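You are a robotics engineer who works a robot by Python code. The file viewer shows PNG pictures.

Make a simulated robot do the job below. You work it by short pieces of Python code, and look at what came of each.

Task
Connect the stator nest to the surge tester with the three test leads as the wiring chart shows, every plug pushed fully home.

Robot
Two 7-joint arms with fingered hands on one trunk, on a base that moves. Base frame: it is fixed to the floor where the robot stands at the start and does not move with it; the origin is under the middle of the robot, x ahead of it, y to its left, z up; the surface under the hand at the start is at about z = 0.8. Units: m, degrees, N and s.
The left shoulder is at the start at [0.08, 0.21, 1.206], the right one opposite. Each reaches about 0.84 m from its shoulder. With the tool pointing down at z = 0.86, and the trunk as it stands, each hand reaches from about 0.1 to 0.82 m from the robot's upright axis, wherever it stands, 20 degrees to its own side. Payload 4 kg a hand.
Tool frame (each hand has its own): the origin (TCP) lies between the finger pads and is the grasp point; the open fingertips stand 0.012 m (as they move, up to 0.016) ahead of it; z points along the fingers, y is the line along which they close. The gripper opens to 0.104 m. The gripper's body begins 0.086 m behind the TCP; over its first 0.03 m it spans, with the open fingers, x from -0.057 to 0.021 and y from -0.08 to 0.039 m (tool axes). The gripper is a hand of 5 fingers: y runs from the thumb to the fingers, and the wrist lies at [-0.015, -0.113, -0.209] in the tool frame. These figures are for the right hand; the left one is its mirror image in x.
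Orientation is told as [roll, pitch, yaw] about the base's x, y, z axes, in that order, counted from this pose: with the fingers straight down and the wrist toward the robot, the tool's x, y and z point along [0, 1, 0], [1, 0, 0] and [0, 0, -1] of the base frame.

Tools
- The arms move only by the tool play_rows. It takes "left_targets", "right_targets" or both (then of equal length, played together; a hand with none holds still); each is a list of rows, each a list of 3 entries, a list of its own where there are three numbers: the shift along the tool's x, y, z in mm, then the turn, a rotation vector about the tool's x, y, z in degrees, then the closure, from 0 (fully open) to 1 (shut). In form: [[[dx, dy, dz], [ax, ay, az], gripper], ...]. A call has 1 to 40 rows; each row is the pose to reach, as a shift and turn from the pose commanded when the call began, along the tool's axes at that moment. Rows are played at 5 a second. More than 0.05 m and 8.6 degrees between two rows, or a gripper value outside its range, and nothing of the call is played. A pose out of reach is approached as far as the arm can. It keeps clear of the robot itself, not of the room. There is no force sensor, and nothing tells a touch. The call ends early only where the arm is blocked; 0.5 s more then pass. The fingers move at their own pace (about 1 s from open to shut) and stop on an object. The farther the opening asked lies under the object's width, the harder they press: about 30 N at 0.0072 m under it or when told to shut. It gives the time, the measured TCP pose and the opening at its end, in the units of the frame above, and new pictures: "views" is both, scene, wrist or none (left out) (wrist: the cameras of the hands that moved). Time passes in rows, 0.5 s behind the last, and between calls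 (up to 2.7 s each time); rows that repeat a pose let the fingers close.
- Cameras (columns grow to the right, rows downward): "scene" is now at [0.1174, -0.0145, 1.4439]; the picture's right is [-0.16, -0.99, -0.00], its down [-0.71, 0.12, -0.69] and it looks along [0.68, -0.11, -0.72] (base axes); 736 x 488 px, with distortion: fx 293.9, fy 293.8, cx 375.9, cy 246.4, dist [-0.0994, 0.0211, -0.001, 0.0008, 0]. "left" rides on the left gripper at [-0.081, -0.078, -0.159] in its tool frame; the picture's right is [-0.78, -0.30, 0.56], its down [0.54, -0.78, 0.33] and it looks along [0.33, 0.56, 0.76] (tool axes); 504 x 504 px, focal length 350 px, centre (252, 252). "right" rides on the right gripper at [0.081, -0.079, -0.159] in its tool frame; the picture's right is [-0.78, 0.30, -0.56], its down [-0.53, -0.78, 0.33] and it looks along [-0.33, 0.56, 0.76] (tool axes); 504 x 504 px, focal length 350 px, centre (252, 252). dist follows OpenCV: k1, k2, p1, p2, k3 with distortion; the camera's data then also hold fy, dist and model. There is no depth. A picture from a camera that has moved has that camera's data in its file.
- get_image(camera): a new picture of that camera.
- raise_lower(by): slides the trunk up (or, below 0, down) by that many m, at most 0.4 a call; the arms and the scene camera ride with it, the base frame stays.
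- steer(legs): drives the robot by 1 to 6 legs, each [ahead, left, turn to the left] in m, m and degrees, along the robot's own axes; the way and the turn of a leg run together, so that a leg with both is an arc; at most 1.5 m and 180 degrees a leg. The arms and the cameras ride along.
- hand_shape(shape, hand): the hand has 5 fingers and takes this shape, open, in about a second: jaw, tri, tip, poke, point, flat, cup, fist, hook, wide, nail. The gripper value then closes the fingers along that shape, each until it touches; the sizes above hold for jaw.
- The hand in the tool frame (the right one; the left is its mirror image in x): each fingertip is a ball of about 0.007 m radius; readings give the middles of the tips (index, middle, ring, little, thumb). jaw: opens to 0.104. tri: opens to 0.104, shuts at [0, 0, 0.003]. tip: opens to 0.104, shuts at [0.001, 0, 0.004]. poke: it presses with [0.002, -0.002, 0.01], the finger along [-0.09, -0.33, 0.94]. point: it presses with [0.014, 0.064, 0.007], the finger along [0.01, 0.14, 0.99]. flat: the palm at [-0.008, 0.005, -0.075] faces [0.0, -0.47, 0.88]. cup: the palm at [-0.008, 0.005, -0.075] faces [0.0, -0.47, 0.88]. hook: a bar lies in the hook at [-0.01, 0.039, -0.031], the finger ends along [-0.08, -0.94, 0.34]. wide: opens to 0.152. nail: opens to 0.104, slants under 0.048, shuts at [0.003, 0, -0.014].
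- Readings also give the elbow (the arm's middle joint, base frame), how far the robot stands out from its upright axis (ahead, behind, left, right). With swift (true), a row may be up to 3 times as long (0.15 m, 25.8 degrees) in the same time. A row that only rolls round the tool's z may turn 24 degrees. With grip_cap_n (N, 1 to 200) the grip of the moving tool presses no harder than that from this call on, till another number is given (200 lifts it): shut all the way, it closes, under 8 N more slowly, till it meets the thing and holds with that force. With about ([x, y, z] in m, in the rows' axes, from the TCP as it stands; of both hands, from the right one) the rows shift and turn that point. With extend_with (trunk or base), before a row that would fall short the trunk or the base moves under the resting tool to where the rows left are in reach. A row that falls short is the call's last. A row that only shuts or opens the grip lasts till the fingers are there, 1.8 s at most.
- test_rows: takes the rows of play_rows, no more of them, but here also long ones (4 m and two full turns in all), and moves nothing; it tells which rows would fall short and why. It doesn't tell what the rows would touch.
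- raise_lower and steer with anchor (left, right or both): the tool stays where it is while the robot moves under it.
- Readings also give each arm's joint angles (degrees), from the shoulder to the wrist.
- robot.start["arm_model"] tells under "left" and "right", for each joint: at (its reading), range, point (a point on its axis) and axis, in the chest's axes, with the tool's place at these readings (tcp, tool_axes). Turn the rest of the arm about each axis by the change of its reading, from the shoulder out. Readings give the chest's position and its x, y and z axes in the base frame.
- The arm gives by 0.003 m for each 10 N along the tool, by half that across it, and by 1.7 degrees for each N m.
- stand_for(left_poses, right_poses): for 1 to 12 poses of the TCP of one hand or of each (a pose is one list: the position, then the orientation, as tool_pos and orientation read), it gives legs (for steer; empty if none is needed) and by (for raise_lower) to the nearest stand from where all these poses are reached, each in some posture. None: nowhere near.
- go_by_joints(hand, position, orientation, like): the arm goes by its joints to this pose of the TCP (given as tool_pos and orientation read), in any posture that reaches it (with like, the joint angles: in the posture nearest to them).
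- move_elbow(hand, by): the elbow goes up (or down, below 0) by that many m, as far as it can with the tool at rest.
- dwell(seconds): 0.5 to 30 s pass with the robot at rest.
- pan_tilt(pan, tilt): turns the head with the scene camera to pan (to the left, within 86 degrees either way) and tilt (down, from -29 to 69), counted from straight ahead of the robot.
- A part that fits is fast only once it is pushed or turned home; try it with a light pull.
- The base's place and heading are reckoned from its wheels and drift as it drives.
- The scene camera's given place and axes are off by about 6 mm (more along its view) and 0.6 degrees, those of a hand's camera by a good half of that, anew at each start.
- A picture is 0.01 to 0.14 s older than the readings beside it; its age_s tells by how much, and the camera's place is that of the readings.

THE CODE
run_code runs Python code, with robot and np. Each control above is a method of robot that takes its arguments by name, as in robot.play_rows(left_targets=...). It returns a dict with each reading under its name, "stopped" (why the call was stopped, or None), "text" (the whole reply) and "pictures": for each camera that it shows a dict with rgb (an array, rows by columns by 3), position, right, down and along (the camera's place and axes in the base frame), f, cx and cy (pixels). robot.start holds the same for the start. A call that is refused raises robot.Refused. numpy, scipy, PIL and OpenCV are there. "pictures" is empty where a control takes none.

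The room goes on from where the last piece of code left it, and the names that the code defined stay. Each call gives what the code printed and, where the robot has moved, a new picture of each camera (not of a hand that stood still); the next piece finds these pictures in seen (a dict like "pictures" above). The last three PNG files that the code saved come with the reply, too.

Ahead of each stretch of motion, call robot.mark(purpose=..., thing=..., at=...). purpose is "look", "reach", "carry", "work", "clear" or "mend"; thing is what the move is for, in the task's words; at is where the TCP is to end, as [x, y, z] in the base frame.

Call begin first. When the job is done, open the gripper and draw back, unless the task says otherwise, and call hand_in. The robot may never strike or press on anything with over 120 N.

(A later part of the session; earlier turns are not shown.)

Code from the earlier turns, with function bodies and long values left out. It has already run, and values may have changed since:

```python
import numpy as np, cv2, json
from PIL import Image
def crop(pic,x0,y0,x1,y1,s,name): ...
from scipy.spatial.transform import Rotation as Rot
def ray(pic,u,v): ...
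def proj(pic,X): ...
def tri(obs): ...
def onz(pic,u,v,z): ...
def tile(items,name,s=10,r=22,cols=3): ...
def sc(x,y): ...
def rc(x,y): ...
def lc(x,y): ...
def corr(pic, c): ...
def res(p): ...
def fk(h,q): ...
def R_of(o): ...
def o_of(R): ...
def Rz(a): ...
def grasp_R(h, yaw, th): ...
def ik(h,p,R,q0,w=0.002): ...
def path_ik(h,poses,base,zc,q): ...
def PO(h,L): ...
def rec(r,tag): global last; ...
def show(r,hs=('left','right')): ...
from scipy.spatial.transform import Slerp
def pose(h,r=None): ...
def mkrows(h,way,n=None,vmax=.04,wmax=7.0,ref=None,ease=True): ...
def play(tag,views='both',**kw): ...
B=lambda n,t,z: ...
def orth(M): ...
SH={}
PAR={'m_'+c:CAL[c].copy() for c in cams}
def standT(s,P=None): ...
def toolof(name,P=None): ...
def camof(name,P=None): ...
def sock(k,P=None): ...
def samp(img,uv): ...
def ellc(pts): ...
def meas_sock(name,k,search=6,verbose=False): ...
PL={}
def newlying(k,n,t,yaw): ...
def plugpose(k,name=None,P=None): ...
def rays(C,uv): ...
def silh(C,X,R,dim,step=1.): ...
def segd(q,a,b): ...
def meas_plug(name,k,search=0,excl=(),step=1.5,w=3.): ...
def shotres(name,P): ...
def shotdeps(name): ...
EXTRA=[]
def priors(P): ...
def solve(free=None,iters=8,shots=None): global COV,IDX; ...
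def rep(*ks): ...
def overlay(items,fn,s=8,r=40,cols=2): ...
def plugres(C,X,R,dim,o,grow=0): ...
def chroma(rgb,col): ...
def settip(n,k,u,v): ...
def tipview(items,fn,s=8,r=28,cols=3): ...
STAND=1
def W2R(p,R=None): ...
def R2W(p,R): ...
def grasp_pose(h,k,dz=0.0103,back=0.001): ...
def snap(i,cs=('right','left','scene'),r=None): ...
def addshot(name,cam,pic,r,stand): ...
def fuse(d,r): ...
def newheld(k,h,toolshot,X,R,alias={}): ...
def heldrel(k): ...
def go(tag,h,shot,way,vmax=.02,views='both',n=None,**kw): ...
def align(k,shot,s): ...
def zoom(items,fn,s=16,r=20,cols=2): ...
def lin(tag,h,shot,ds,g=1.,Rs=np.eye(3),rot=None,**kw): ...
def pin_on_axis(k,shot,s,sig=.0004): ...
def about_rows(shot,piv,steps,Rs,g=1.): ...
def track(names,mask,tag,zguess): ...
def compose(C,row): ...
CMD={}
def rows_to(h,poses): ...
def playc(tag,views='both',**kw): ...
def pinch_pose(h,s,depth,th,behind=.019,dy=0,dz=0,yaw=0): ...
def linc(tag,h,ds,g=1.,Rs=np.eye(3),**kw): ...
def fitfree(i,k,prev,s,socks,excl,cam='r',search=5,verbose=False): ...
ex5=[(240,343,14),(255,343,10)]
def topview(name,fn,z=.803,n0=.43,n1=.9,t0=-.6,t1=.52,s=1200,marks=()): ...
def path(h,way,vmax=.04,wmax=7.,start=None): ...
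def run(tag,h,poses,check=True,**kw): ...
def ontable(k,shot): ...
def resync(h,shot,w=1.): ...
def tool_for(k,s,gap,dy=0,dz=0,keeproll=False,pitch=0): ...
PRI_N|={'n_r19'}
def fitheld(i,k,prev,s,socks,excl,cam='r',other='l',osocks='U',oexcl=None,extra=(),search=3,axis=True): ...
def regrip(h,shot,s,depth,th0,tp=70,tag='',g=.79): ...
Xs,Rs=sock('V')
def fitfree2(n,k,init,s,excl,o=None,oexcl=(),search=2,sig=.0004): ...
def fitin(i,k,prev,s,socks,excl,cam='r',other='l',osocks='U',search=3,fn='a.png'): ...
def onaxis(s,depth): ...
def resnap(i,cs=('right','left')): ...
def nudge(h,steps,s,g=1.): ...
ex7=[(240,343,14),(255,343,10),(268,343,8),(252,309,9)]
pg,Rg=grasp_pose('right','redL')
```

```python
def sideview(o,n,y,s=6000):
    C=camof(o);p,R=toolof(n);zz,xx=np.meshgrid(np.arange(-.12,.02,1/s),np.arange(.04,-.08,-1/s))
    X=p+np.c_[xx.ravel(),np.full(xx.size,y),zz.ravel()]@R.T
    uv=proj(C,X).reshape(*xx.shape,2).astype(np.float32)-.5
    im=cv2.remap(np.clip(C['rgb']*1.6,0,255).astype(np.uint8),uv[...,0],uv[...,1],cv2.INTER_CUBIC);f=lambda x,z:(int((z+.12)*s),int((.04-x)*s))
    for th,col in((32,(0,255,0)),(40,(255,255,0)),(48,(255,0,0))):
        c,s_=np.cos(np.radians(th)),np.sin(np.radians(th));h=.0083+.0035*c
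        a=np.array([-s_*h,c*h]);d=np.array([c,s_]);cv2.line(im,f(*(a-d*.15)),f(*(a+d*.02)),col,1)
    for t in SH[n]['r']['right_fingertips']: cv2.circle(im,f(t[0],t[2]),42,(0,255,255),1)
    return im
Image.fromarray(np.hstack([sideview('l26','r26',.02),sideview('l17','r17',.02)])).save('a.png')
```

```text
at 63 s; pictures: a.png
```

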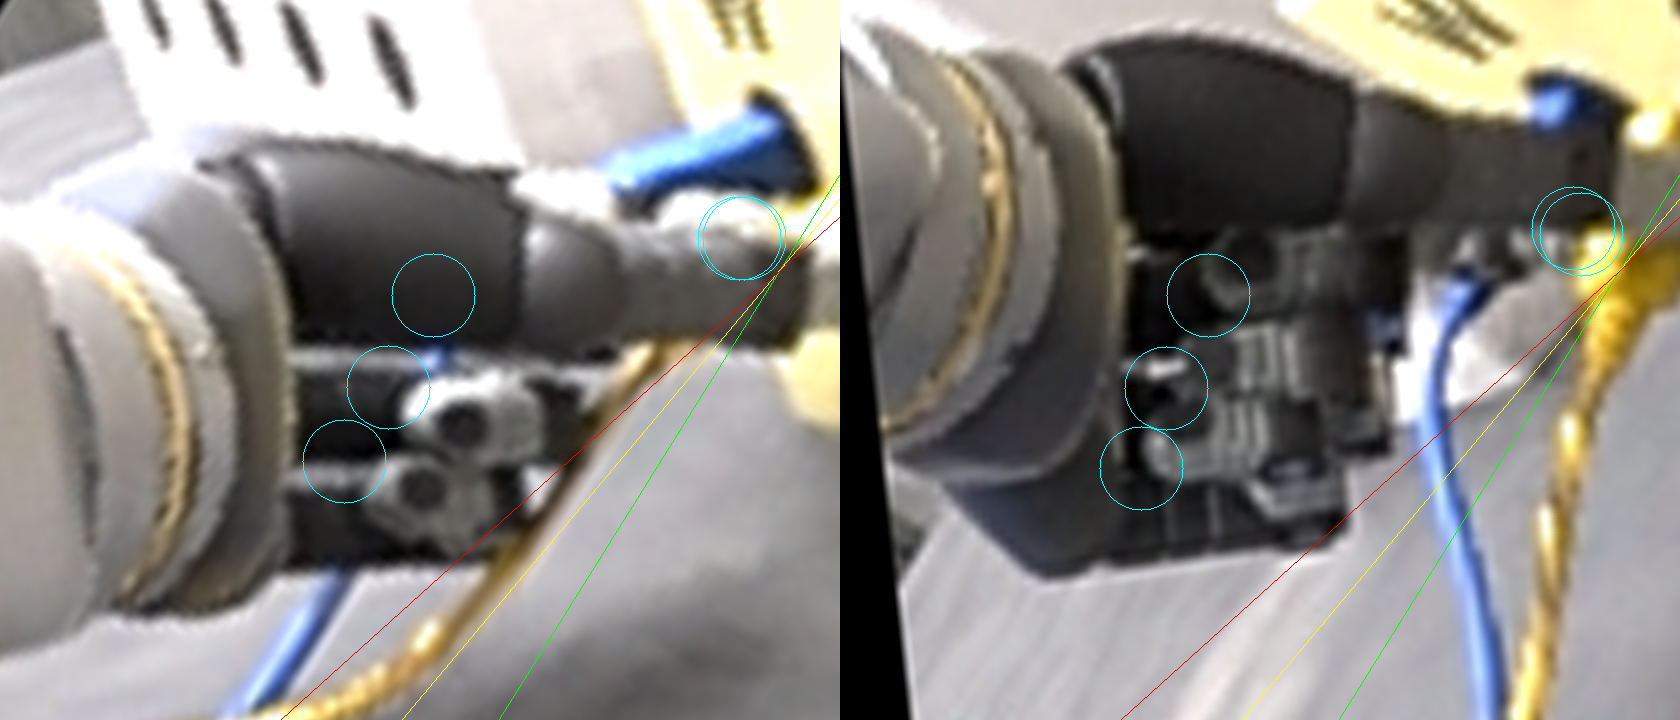

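```python
TH=34
ex_r=[(0,405,10)]
for n in('r15','r16'): meas_plug(n,'redL',search=3)
solve(free={'p_redL'},shots=['r15','r16','l0','l1','s0','s1','s14']);rep('p_redL')
pc,Rc=CMD['right'];pg,Rg=grasp_pose('right','redL',dz=.0111,back=.002)
pg=pg+[0,0,0]
p1=pc+[.0015,-.0005,0]
poses=[(p1,Rc,.76)]
poses+=path('right',[(p1+[-.008,0,.03],grasp_R('right',0,62),.72,.015),(np.array([.75,.15,.93]),grasp_R('right',20,45),.72),(np.array([.565,.35,.90]),grasp_R('right',74,35),.72),(pg+[0,-.002,.03],Rg,.72,.03),(pg,Rg,.72,.012)],start=(p1,Rc,.76))
print(len(poses))
robot.mark(purpose='reach',thing='red test lead, stator end plug',at=W2R(pg).tolist())
r=run('redL_down','right',poses);snap(32)
meas_plug('r32','redL',search=4)
overlay([('r32','redL'),('l32','redL')],'a.png',s=7,r=50)
crop(SH['l32']['pic'],170,40,250,130,12,'b.png')
```

```text
p_redL [ 501.6  407.  1555.6] +- [0.  0.1 3.2]
21
t 67.7 stopped None base [0.2245, 0.2511, -13.3]
right [0.582  0.2718 0.8123] bench [0.4983 0.4054 0.8123] [34.1, 0.0, -14.6] gap 0.0304 q [53.2, 20.5, -121.1, 107.0, -14.0, -57.4, 92.1] elb [0.2872, -0.0801, 0.9284]
   tips [[-0.0005, 0.0218, 0.0043], [-0.0096, -0.0042, -0.047], [-0.0247, -0.0067, -0.0553], [-0.0361, -0.0087, -0.0617], [-0.0004, -0.0232, 0.003]]
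   cam in tool [ 0.0804 -0.077  -0.1588] [-0.3337  0.5552  0.7619] [-0.7748  0.2988 -0.5572]
at 68 s; pictures: scene, right, a.png, b.png
```

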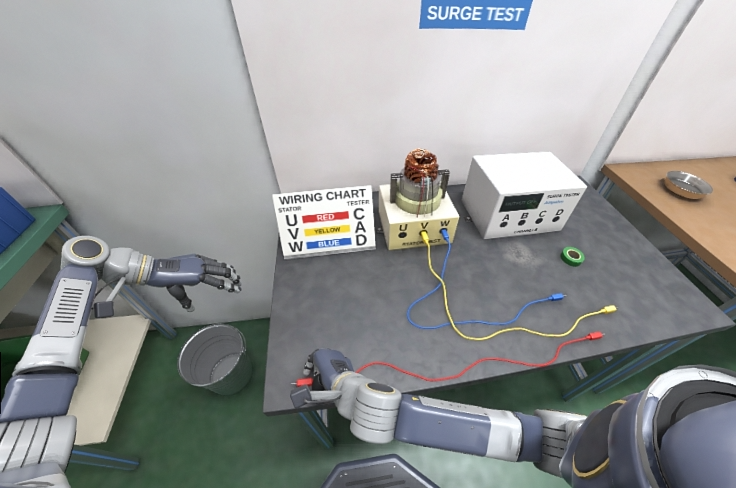

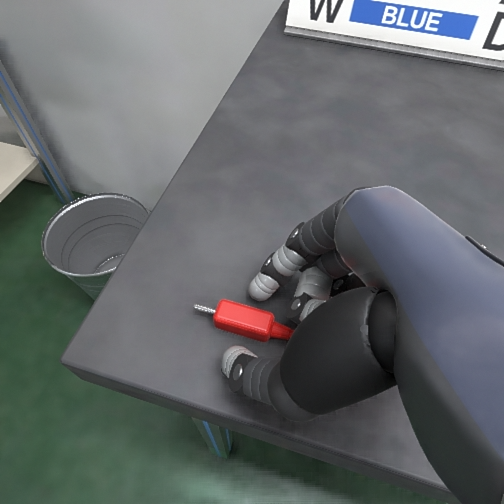

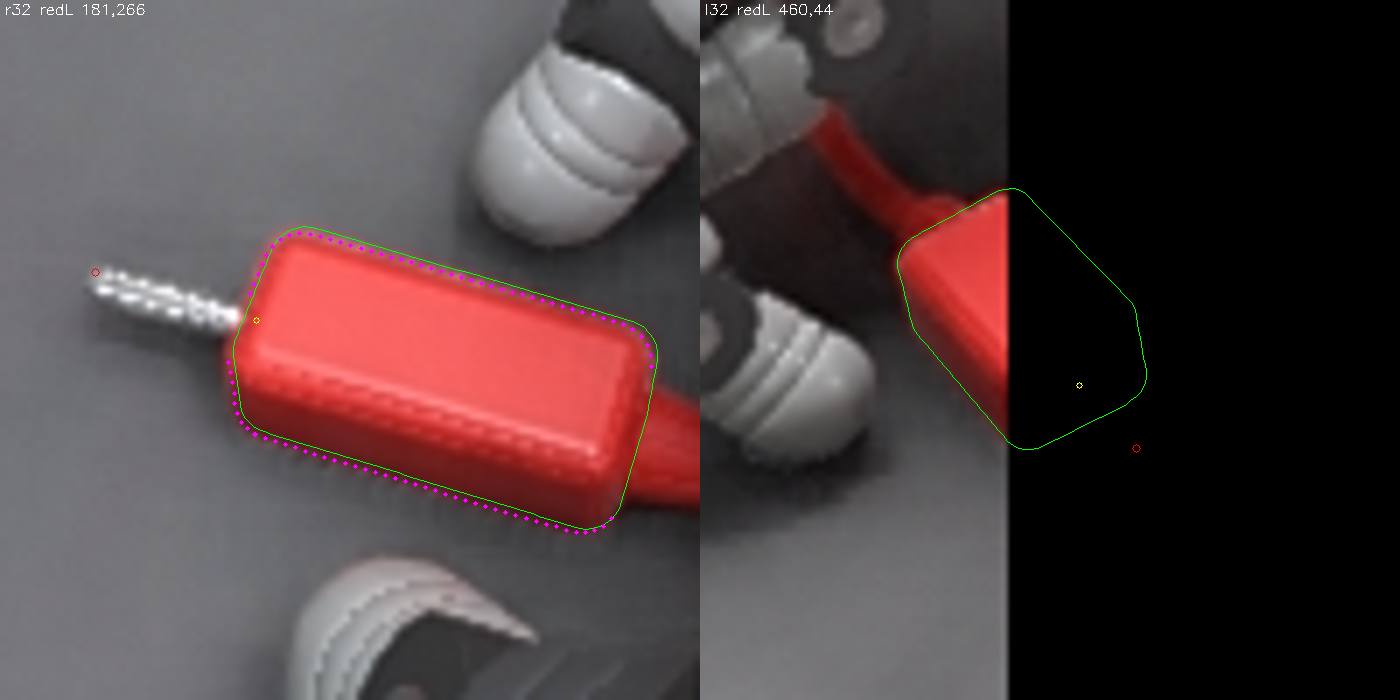

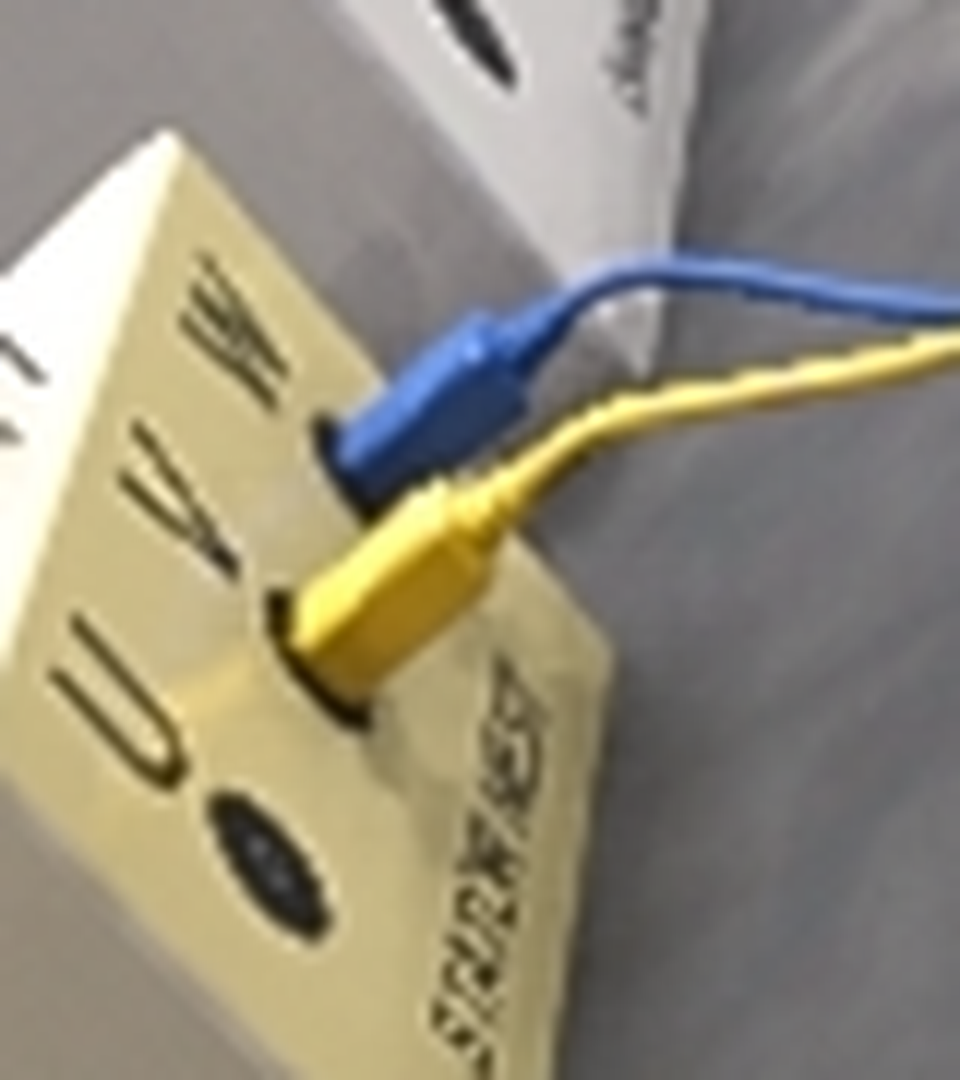

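```python
settip('r32','redL',181+90/7,266+279/7);PRI_N.add('n_r32')
for k in 'UA':meas_sock('l32',k,search=2)
solve(free={'n_r32','n_l32','p_redL'},shots=['r32','l32','r15','r16','l0','l1','s0','s1','s14'])
p,R=toolof('r32');print('cmd-act',(CMD['right'][0]-p)*1000,'plug in tool',R.T@(plugpose('redL')[0]-p)*1000,'height',p[2]-PAR['zt'][0])
r=linc('redL_close','right',[[0,0,0]]);snap(33,('right','left'))
newheld('rh0','right','r33',*plugpose('redL'),{'l33':'r33'})
overlay([('r33','rh0'),('l33','rh0')],'a.png',s=7,r=50)
```

```text
cmd-act [ 0.7941682   1.24186571 -0.06268889] plug in tool [1.94457097 0.77138124 6.24438082] height 0.011158607637493323
t 68.4 stopped None base [0.2245, 0.2511, -13.3]
right [0.5819 0.2716 0.8126] bench [0.4982 0.4052 0.8126] [34.1, 0.0, -14.6] gap 0.0145 q [53.2, 20.5, -121.1, 107.0, -14.0, -57.4, 92.1] elb [0.2879, -0.0825, 0.9287]
   tips [[0.0008, 0.0157, 0.0049], [-0.0096, -0.0042, -0.047], [-0.0247, -0.0067, -0.0553], [-0.0361, -0.0087, -0.0617], [0.0013, -0.0164, 0.0024]]
   cam in tool [ 0.0802 -0.0772 -0.1588] [-0.333   0.5557  0.7619] [-0.7751  0.2989 -0.5568]
at 68 s; pictures: scene, right, a.png
```

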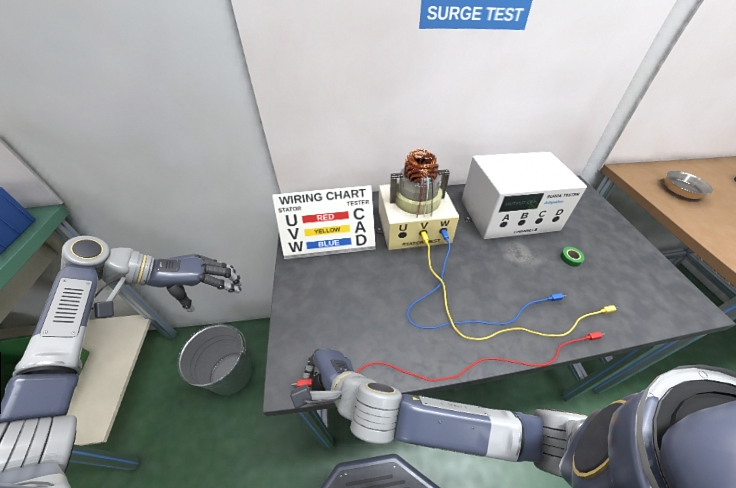

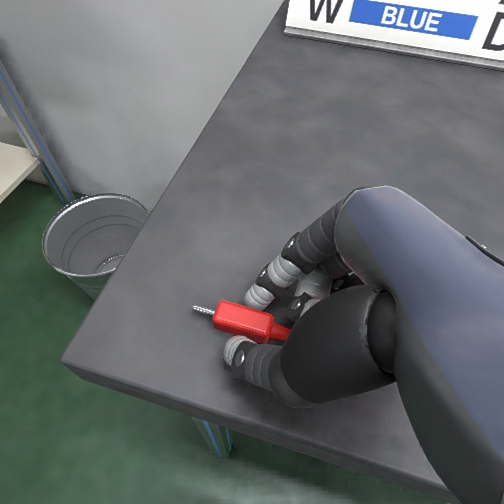

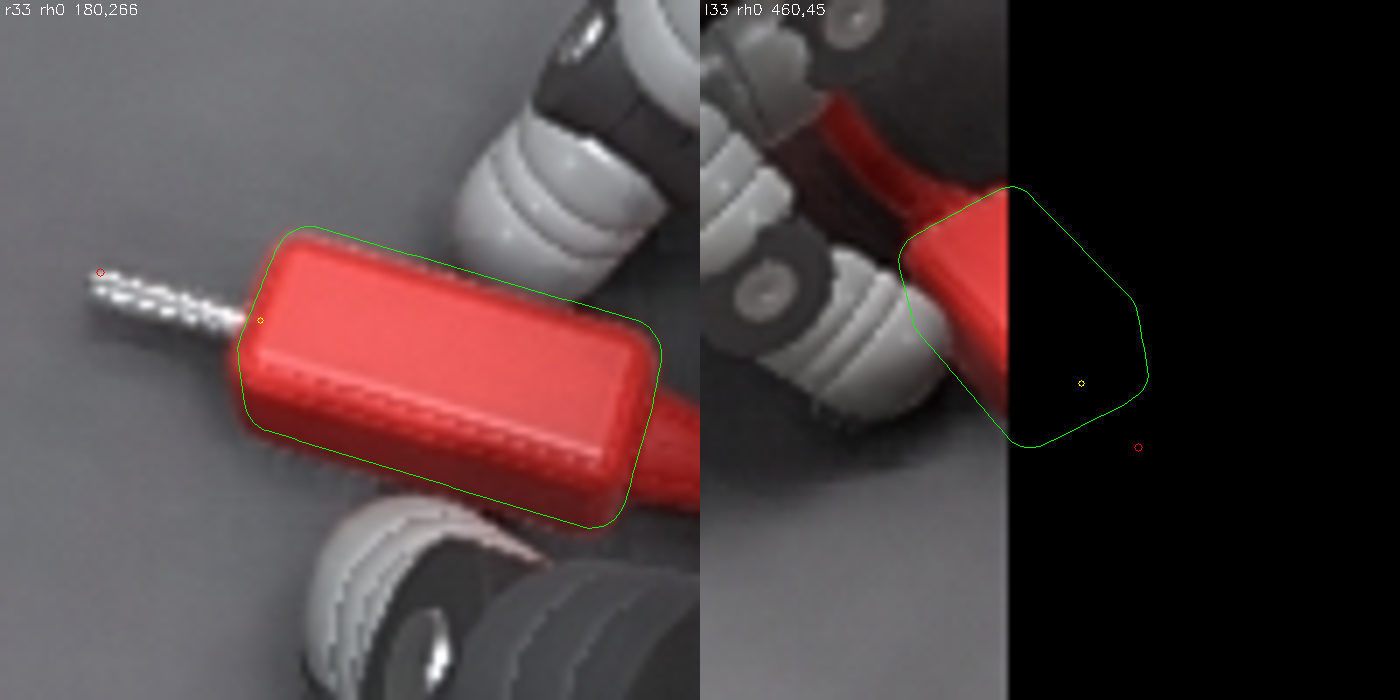

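```python
resnap(34,('right',));PAR['n_r34']=PAR['n_r33'].copy();PRI_N.add('n_r34')
newheld('rh0','right','r34',*plugpose('redL'))
exr=[(238,338,14),(253,342,10),(265,343,6)]
meas_plug('r34','rh0',search=3,excl=exr);EXTRA.append(ontable('rh0','r34'))
EXTRA.append(lambda P:(toolof('r34',P)[0]-toolof('r32',P)[0])/.0005)
solve(free={'p_rh0','n_r34'},shots=['r34']);rep('p_rh0');overlay([('r34','rh0')],'b.png',s=7,r=50,cols=1)
pt,Rt=tool_for('rh0','U',.008,dy=-.0005,dz=.0005,keeproll=True);p0,R0_=CMD['right'];print(pt,o_of(Rt))
mid=Slerp([0,1],Rot.from_matrix([R0_,Rt]))
way=[(p0+[0.004,-.002,.022],R0_,1,.012),(np.array([.61,.355,.875]),mid(.3).as_matrix(),1),(np.array([.715,.23,.88]),mid(.75).as_matrix(),1),(pt+[-.04,.008,.003],Rt,1,.025),(pt,Rt,1,.014)]
poses=path('right',way,vmax=.033);print(len(poses))
robot.mark(purpose='carry',thing='red test lead, plug to stator nest socket U',at=W2R(tool_for('rh0','U',-.009)[0]).tolist())
r=run('red_nearU','right',poses);snap(35)
newheld('rh1','right','r35',*plugpose('rh0','r35'),{'l35':'r35'})
overlay([('r35','rh1'),('l35','rh1')],'a.png',s=7,r=50)
```

```text
right [0.5013 0.2692 0.9892] [0.5015 0.2692 0.9891]
p_rh0 [   2.7   -0.7    6.7    3.   -12.8 -135.2] +- [ 0.3  0.7  0.5 17.6 17.4 67.9]
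[0.80899988 0.12276343 0.86429049] [ 3.33522421e+01  1.27222187e-14 -8.24753657e+01]
19
t 73.3 stopped None base [0.2245, 0.2511, -13.3]
right [ 0.8171 -0.0724  0.8636] bench [0.8101 0.1288 0.8636] [33.3, -0.1, -95.9] gap 0.007 q [11.7, 43.3, -51.3, 68.0, -15.0, -88.6, 126.6] elb [0.4286, -0.0664, 0.978]
   tips [[0.0028, 0.0076, 0.0037], [-0.0089, -0.0018, -0.059], [-0.0251, -0.0046, -0.0662], [-0.0373, -0.0056, -0.0709], [0.0005, -0.0136, 0.0034]]
   cam in tool [ 0.0816 -0.0781 -0.1597] [-0.3343  0.5558  0.7611] [-0.7765  0.2955 -0.5567]
at 73 s; pictures: scene, right, b.png, a.png
```

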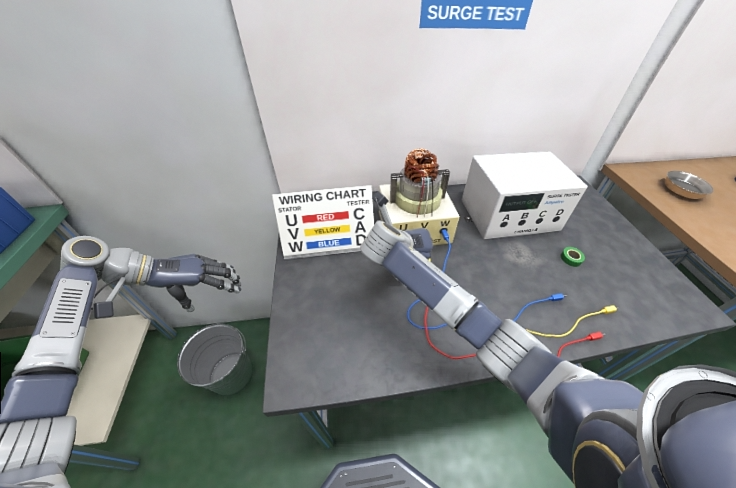

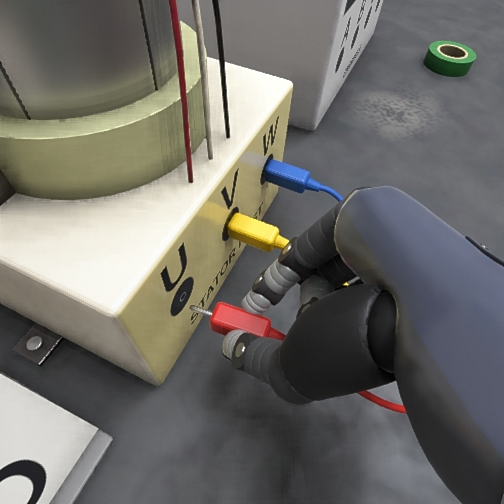

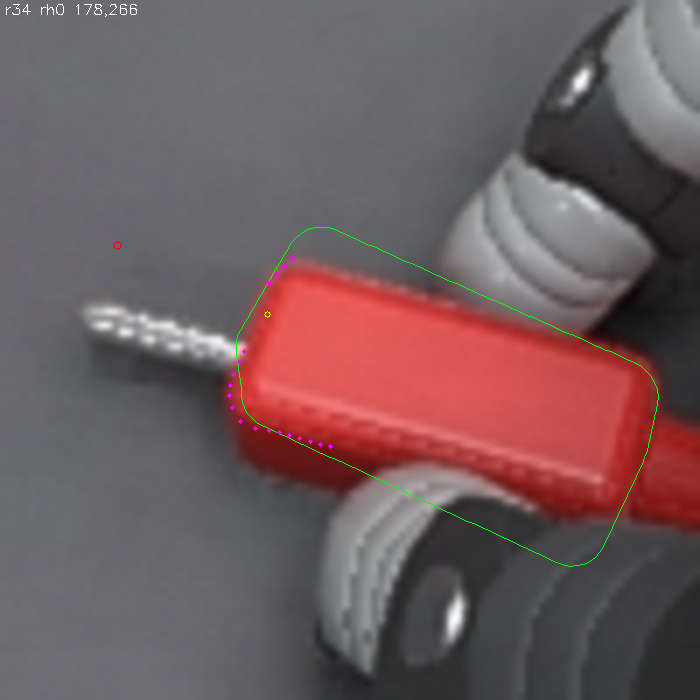

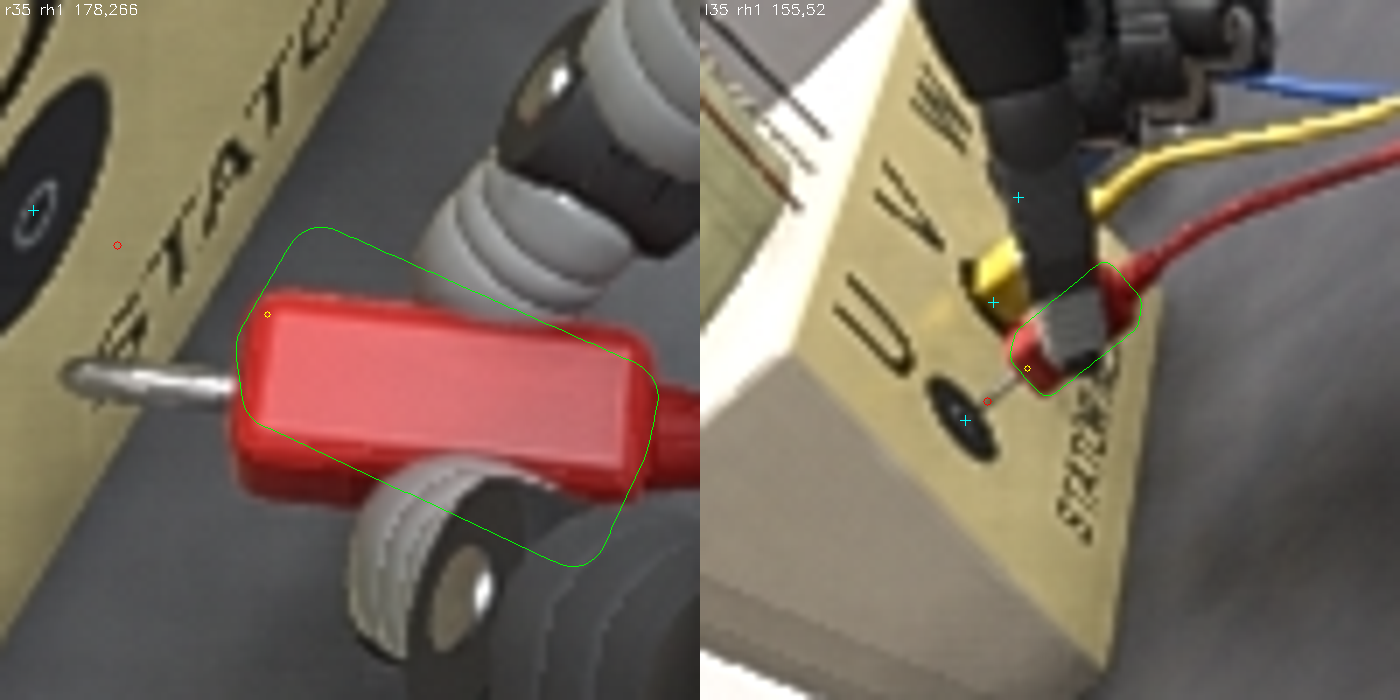

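```python
EXTRA[:]=EXTRA[:-2];del SH['r34']['plugs']['rh0']
resnap(36)
p2=robot.get_image(camera='right')['pictures']['right']
tile([(SH['r34']['pic'],232,318),(SH['r35']['pic'],232,318),(seen['right'],232,318),(SH['r36']['pic'],232,318),(p2,232,318),(SH['l36']['pic'],205,102)],'a.png',s=5,r=50,cols=3)
print(SH['r35']['pic']['age_s'],seen['right']['age_s'])
```

```text
right [0.8053 0.0081 1.0424] [0.8058 0.0076 1.0417]
left [0.7269 0.5344 1.0353] None
0.049 0.042
at 74 s; pictures: a.png
```

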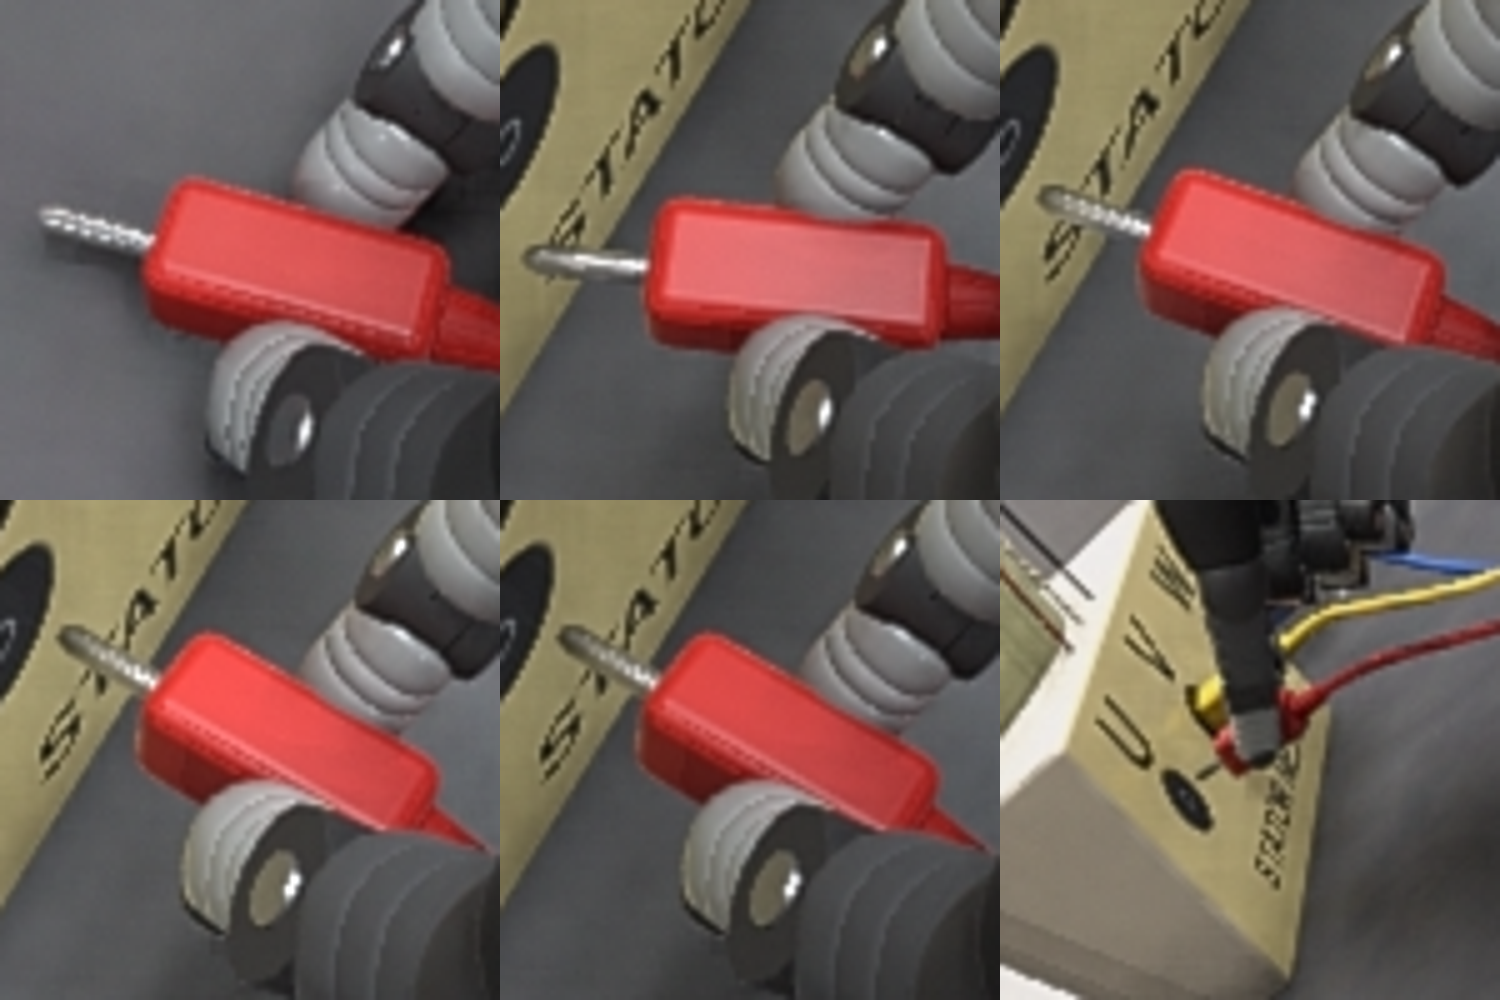

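```python
r=run('red_square','right',nudge('right',[(0,.5,0,-2.7,0),(0,1,0,-5.4,0),(0,1.2,0,-8,0)],'U'),grip_cap_n=20);snap(37,('right','left'))
tile([(SH['r37']['pic'],232,318),(SH['l37']['pic'],205,102)],'a.png',s=6,r=50,cols=2)
```

```text
t 75.7 stopped None base [0.2245, 0.2511, -13.3]
right [ 0.8167 -0.0716  0.8641] bench [0.8095 0.1295 0.8641] [33.1, -0.1, -103.9] gap 0.0088 q [6.1, 46.2, -48.6, 61.6, -15.4, -93.4, 133.4] elb [0.448, -0.0517, 0.9902]
   tips [[0.0003, 0.0093, 0.0035], [-0.0089, -0.0018, -0.059], [-0.0251, -0.0046, -0.0662], [-0.0373, -0.0056, -0.0709], [0.0022, -0.0145, 0.003]]
   cam in tool [ 0.0827 -0.0783 -0.158 ] [-0.3336  0.5561  0.7612] [-0.7766  0.2956 -0.5563]
at 76 s; pictures: scene, right, a.png
```

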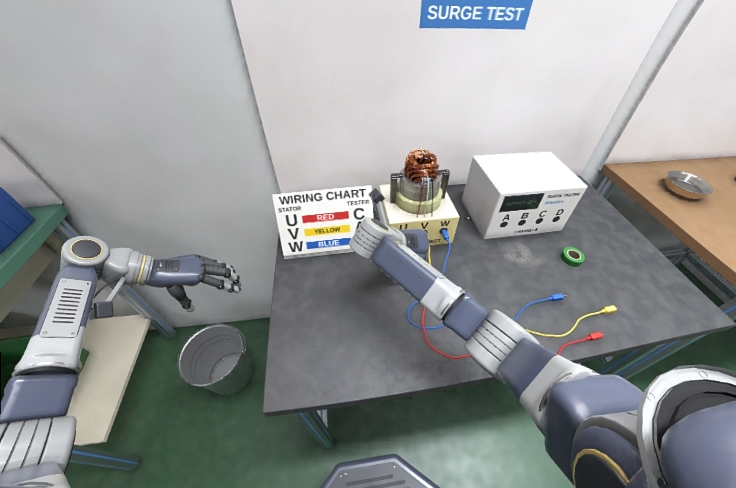

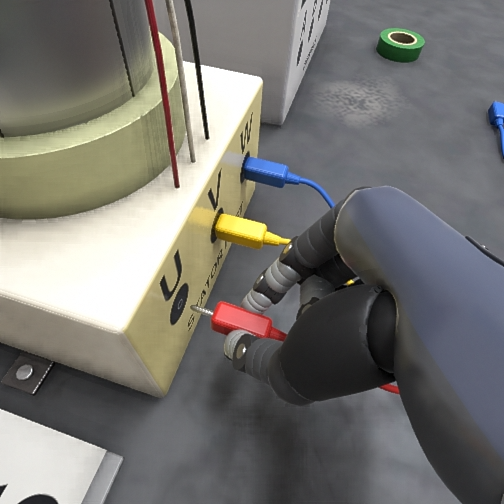

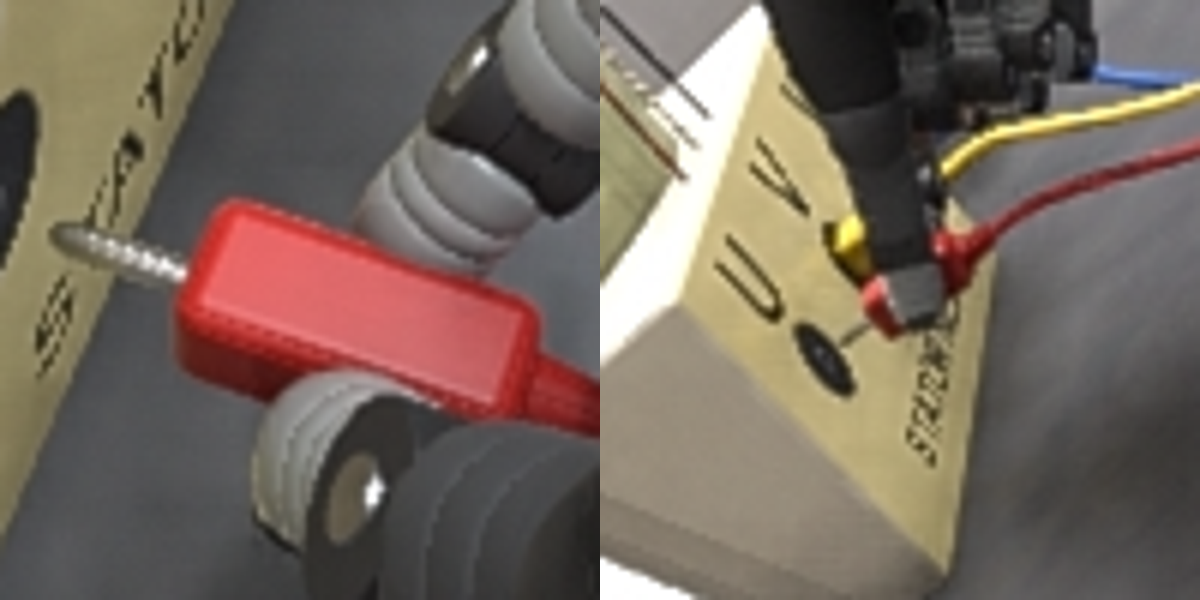

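```python
resnap(38)
tile([(SH['r37']['pic'],232,318),(seen['right'] if 'right' in seen else SH['r37']['pic'],232,318),(SH['r38']['pic'],232,318)],'a.png',s=5,r=50,cols=3)
```

```text
right [0.8191 0.0088 1.0415] [0.8191 0.0088 1.0415]
left [0.727  0.5344 1.0353] None
at 76 s; pictures: a.png
```

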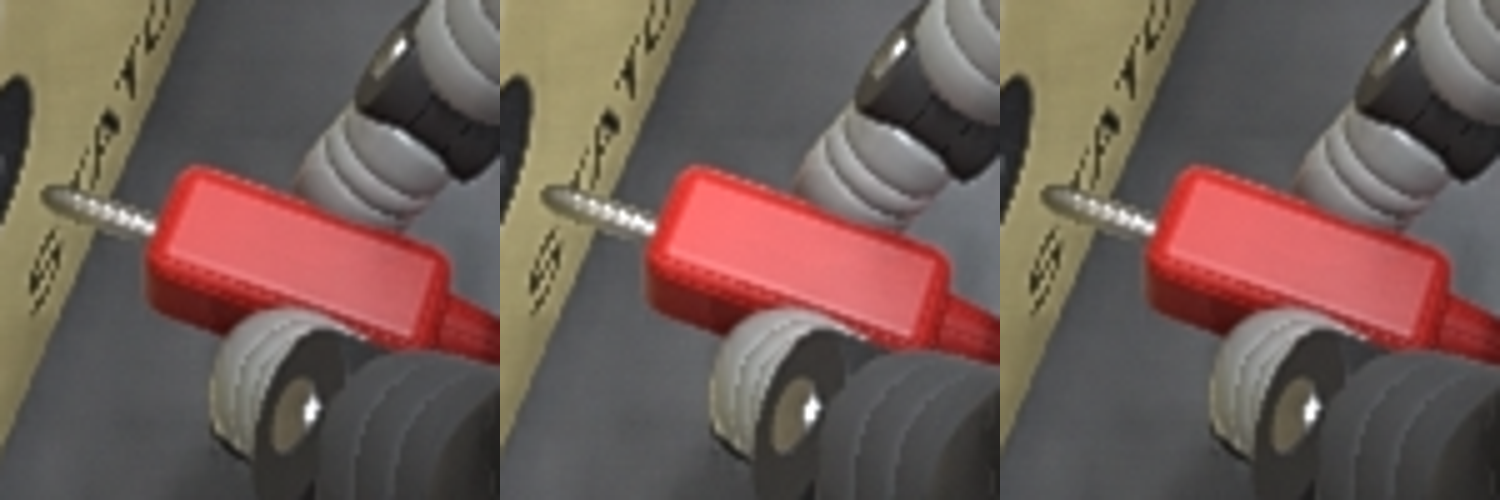

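```python
for k in 'UAB': meas_sock('r38',k,verbose=True)
meas_sock('l38','U',search=2,verbose=True);PRI_N.add('n_r38')
solve(free={'n_r38','n_l38'},shots=['r38','l38'],iters=3)
for k in 'VW': meas_sock('r38',k,search=1,verbose=True);del SH['r38']['socks'][k]
Xs,Rs=sock('U');newheld('rh2','right','r38',Xs-Rs[:,0]*.037,Rs,{'l38':'r38'})
PAR['p_rh2'][:3]=[.0025,-.001,.0067];EXTRA.append(lambda P:P['p_rh2'][3:5]/[.05,.1])
exr=[(236,338,14),(252,342,10),(265,343,6)]
meas_plug('r38','rh2',search=5,excl=exr);settip('r38','rh2',182+50/6,268+230/6)
for it in range(3):
    solve(free={'n_r38','n_l38','p_rh2'},shots=['r38','l38'],iters=4);meas_plug('r38','rh2',excl=exr);meas_plug('l38','rh2',excl=[(155+310/6,52+297/6,6.5)])
solve(free={'n_r38','n_l38','p_rh2'},shots=['r38','l38'],iters=4);rep('p_rh2');align('rh2','r38','U');print('cmd-act',(CMD['right'][0]-toolof('r38')[0])*1000)
overlay([('r38','rh2'),('l38','rh2')],'a.png',s=7,r=50)
zoom([('r38','rh2','U'),('l38','rh2','U')],'b.png',s=14,r=25)
for k,s in(('yV','V'),('bW2','W')):
    PL[k]=('free',);PAR['p_'+k]=onaxis(s,.0135);EXTRA.append(pin_on_axis(k,'r38',s,.0002));EXTRA.append(lambda P,k=k:P['p_'+k][3:]/[.05,.02,.05])
    for it in range(2): meas_plug('r38',k);solve(free={'p_'+k},shots=['r38'],iters=4)
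    align(k,'r38',s)
overlay([('r38','yV'),('r38','bW2')],'c.png',s=10,r=36)
```

```text
r38 U [179.73 303.8 ] off [ 0.59 -0.13] grow -0.06 rms 0.13 48
r38 A [299.85  53.25] off [0.47 0.46] grow -0.11 rms 0.11 48
r38 B [311.  30.] off [0.34 0.75] grow -0.0 rms 0.14 48
l38 U [192.51 111.99] off [-0.33 -0.12] grow -0.16 rms 0.05 48
r38 V [217.92 225.86] off [0.69 0.25] grow 0.63 rms 0.1 26
r38 W [245.45 168.1 ] off [0.35 0.64] grow 0.4 rms 0.18 35
p_rh2 [  2.6  -1.7   6.5  21.2 -78.7  -6.3] +- [ 0.3  0.3  0.7 31.8 27.4 14.3]
tip - socket (in, left, up) mm [-7.24  0.76  2.87] +- [0.22 0.43 0.88] roll,pitch,yaw [ 1.2 -4.5 -0.4]
cmd-act [-0.86967399  0.27987579  0.07746734]
tip - socket (in, left, up) mm [13.    0.09  0.1 ] +- [0.15 0.29 0.3 ] roll,pitch,yaw [0.  0.2 1.1]
tip - socket (in, left, up) mm [13.68  0.07  0.1 ] +- [0.2  0.38 0.31] roll,pitch,yaw [ 1.2 -0.1  0.6]
at 76 s; pictures: a.png, b.png, c.png
```

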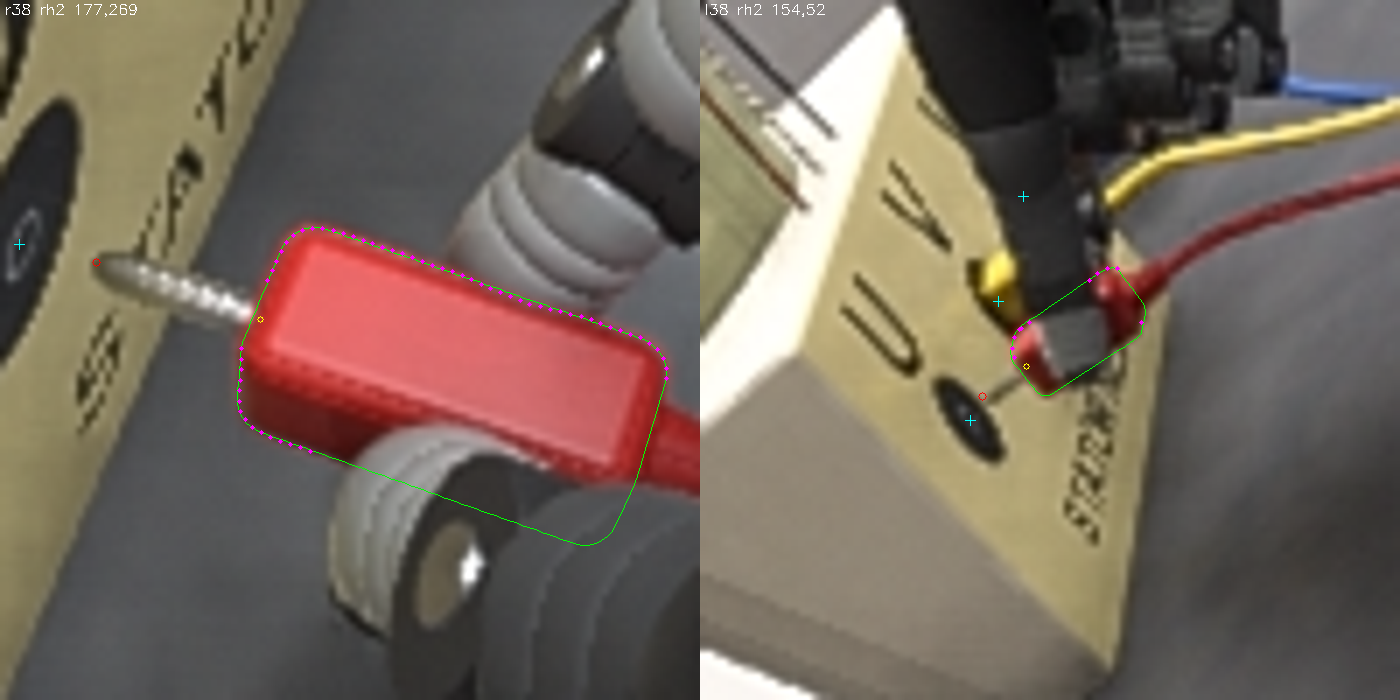

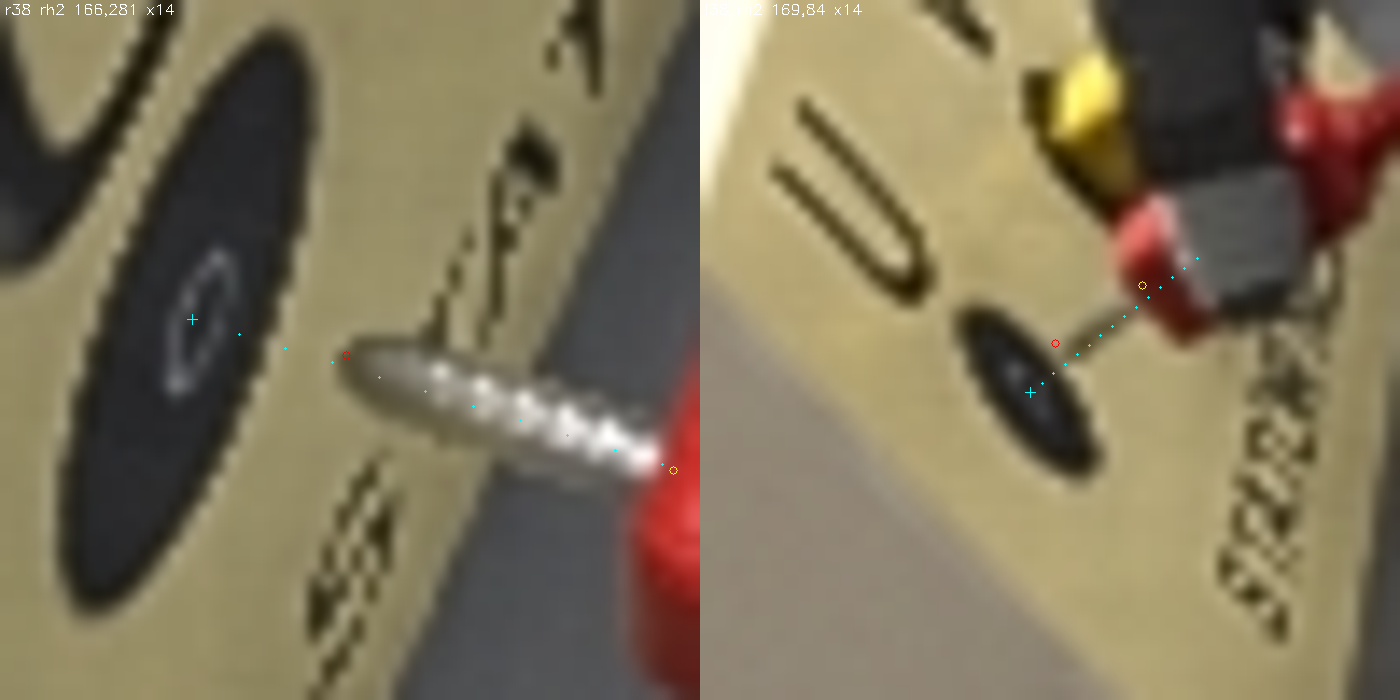

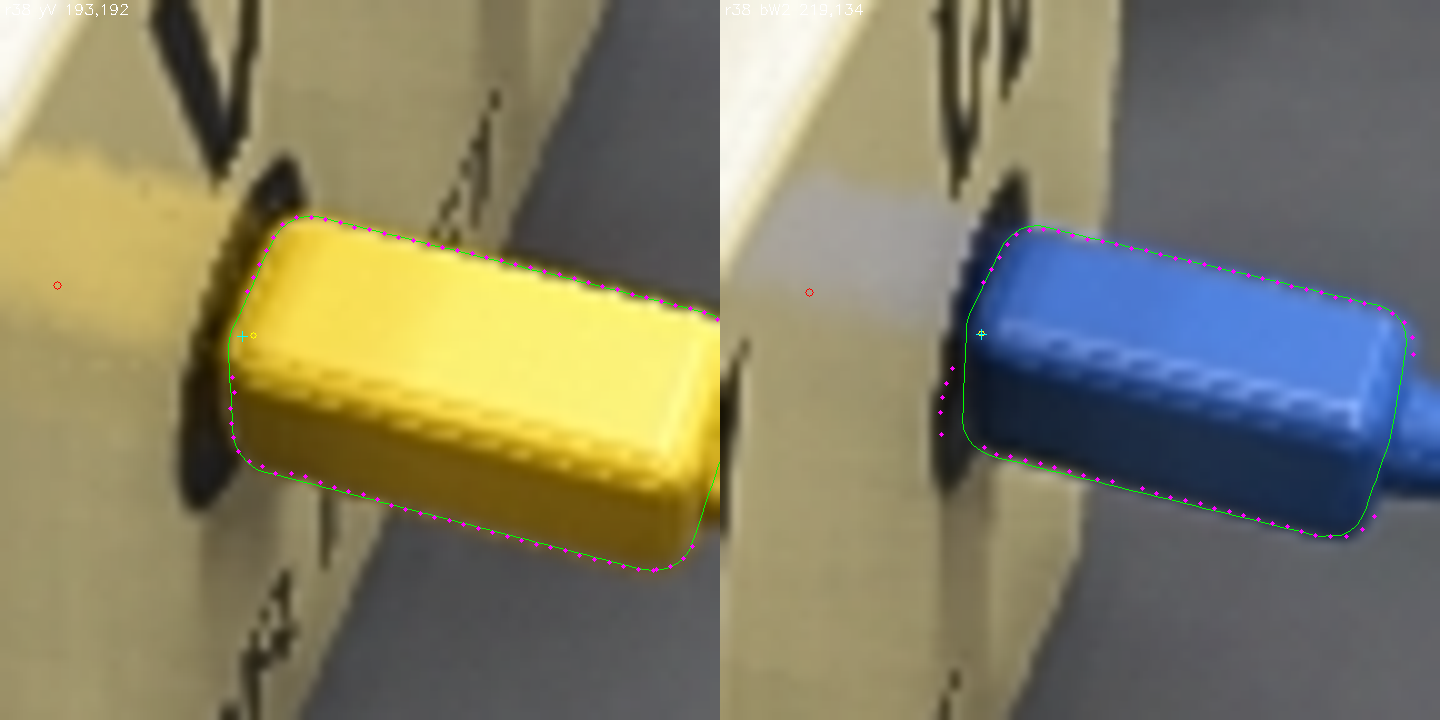

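```python
robot.mark(purpose='work',thing='red test lead, push plug into stator nest socket U',at=W2R(CMD['right'][0]+Rs@[.021,0,-.0014]).tolist())
r=run('red_startU','right',nudge('right',[(2.5,0,-1.4,0,0),(5.5,0,-1.4,0,0),(8,0,-1.4,0,0),(10.3,.2,-1.4,0,0)],'U'));snap(39,('right','left'))
def fittop(i,k,prev,s,socks,excl,cam='r',other='l',osocks='',extra=(),search=3,axis=True,oex=None):
    n=cam+str(i);o=other+str(i);h={'r':'right','l':'left'}[cam];PRI_N.add('n_'+n)
    for kk in socks: meas_sock(n,kk,search=4)
    for kk in osocks: meas_sock(o,kk,search=2)
    solve(free={'n_'+n,'n_'+o},shots=[n,o],iters=3)
    for e in extra: meas_plug(n,e,search=4)
    solve(free={'n_'+n,'n_'+o},shots=[n,o],iters=3)
    newheld(k,h,n,*plugpose(prev,n),{o:n});EXTRA.append(lambda P:P['p_'+k][3:5]/[.05,.04])
    if axis: EXTRA.append(pin_on_axis(k,n,s,.0005))
    fr={'n_'+n,'p_'+k}
    for it in range(3):
        meas_plug(n,k,search=search if it==0 else 0,excl=excl);solve(free=fr,shots=[n],iters=4)
    rep('p_'+k);align(k,n,s);Xs,Rs=sock(s);p,R=toolof(n);tp=np.array(SH[n]['r'][h+'_fingertips'])
    print('plug centre',(Rs.T@(plugpose(k,n)[0]-Xs)*1000).round(1),'pinch pt',(Rs.T@(p+R@[0,0,.0035]-Xs)*1000).round(1),'index',(Rs.T@(p+R@tp[0]-Xs)*1000).round(1),'thumb',(Rs.T@(p+R@tp[4]-Xs)*1000).round(1))
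    print('cmd-act',(Rs.T@(CMD[h][0]-p)*1000).round(1),'chest',(standT(STAND)[0]@SH[n]['r']['chest position']).round(4))
    overlay([(n,k),(o,k)],'a.png',s=7,r=50);zoom([(n,k,s),(o,k,s)],'b.png',s=14,r=25)
PAR['p_rh2'][4]+=np.radians(2.7)
PAR['n_l39']=PAR['n_l38'].copy()
fittop(39,'rh3','rh2','U','A',exr,extra=['yV','bW2'],osocks='U')
```

```text
t 77.0 stopped None base [0.2245, 0.2511, -13.3]
right [ 0.8272 -0.0727  0.8636] bench [0.82   0.131  0.8636] [33.1, -0.1, -103.9] gap 0.0088 q [4.9, 47.6, -47.9, 58.3, -14.9, -91.8, 133.8] elb [0.4539, -0.0499, 0.9925]
   tips [[0.0003, 0.0093, 0.0035], [-0.0089, -0.0018, -0.059], [-0.0251, -0.0046, -0.0662], [-0.0373, -0.0056, -0.0709], [0.0022, -0.0145, 0.003]]
   cam in tool [ 0.0807 -0.0783 -0.1574] [-0.333   0.5575  0.7604] [-0.7759  0.2963 -0.5571]
p_rh3 [  2.5  -1.7   6.2  31.4  -4.2 -55.7] +- [ 0.4  0.5  0.9 32.6 31.2 18.8]
tip - socket (in, left, up) mm [ 1.97 -0.07  0.02] +- [0.25 0.3  0.46] roll,pitch,yaw [ 3.2 -1.9 -3.6]
plug centre [-27.3   1.8  -0.9] pinch pt [-30.9   0.1  -0. ] index [-30.7  -9.2   0.2] thumb [-29.3  14.6   1.6]
cmd-act [-0.  -0.4  0.3] chest [0.1653 0.3009 1.2058]
at 77 s; pictures: scene, right, a.png, b.png
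```

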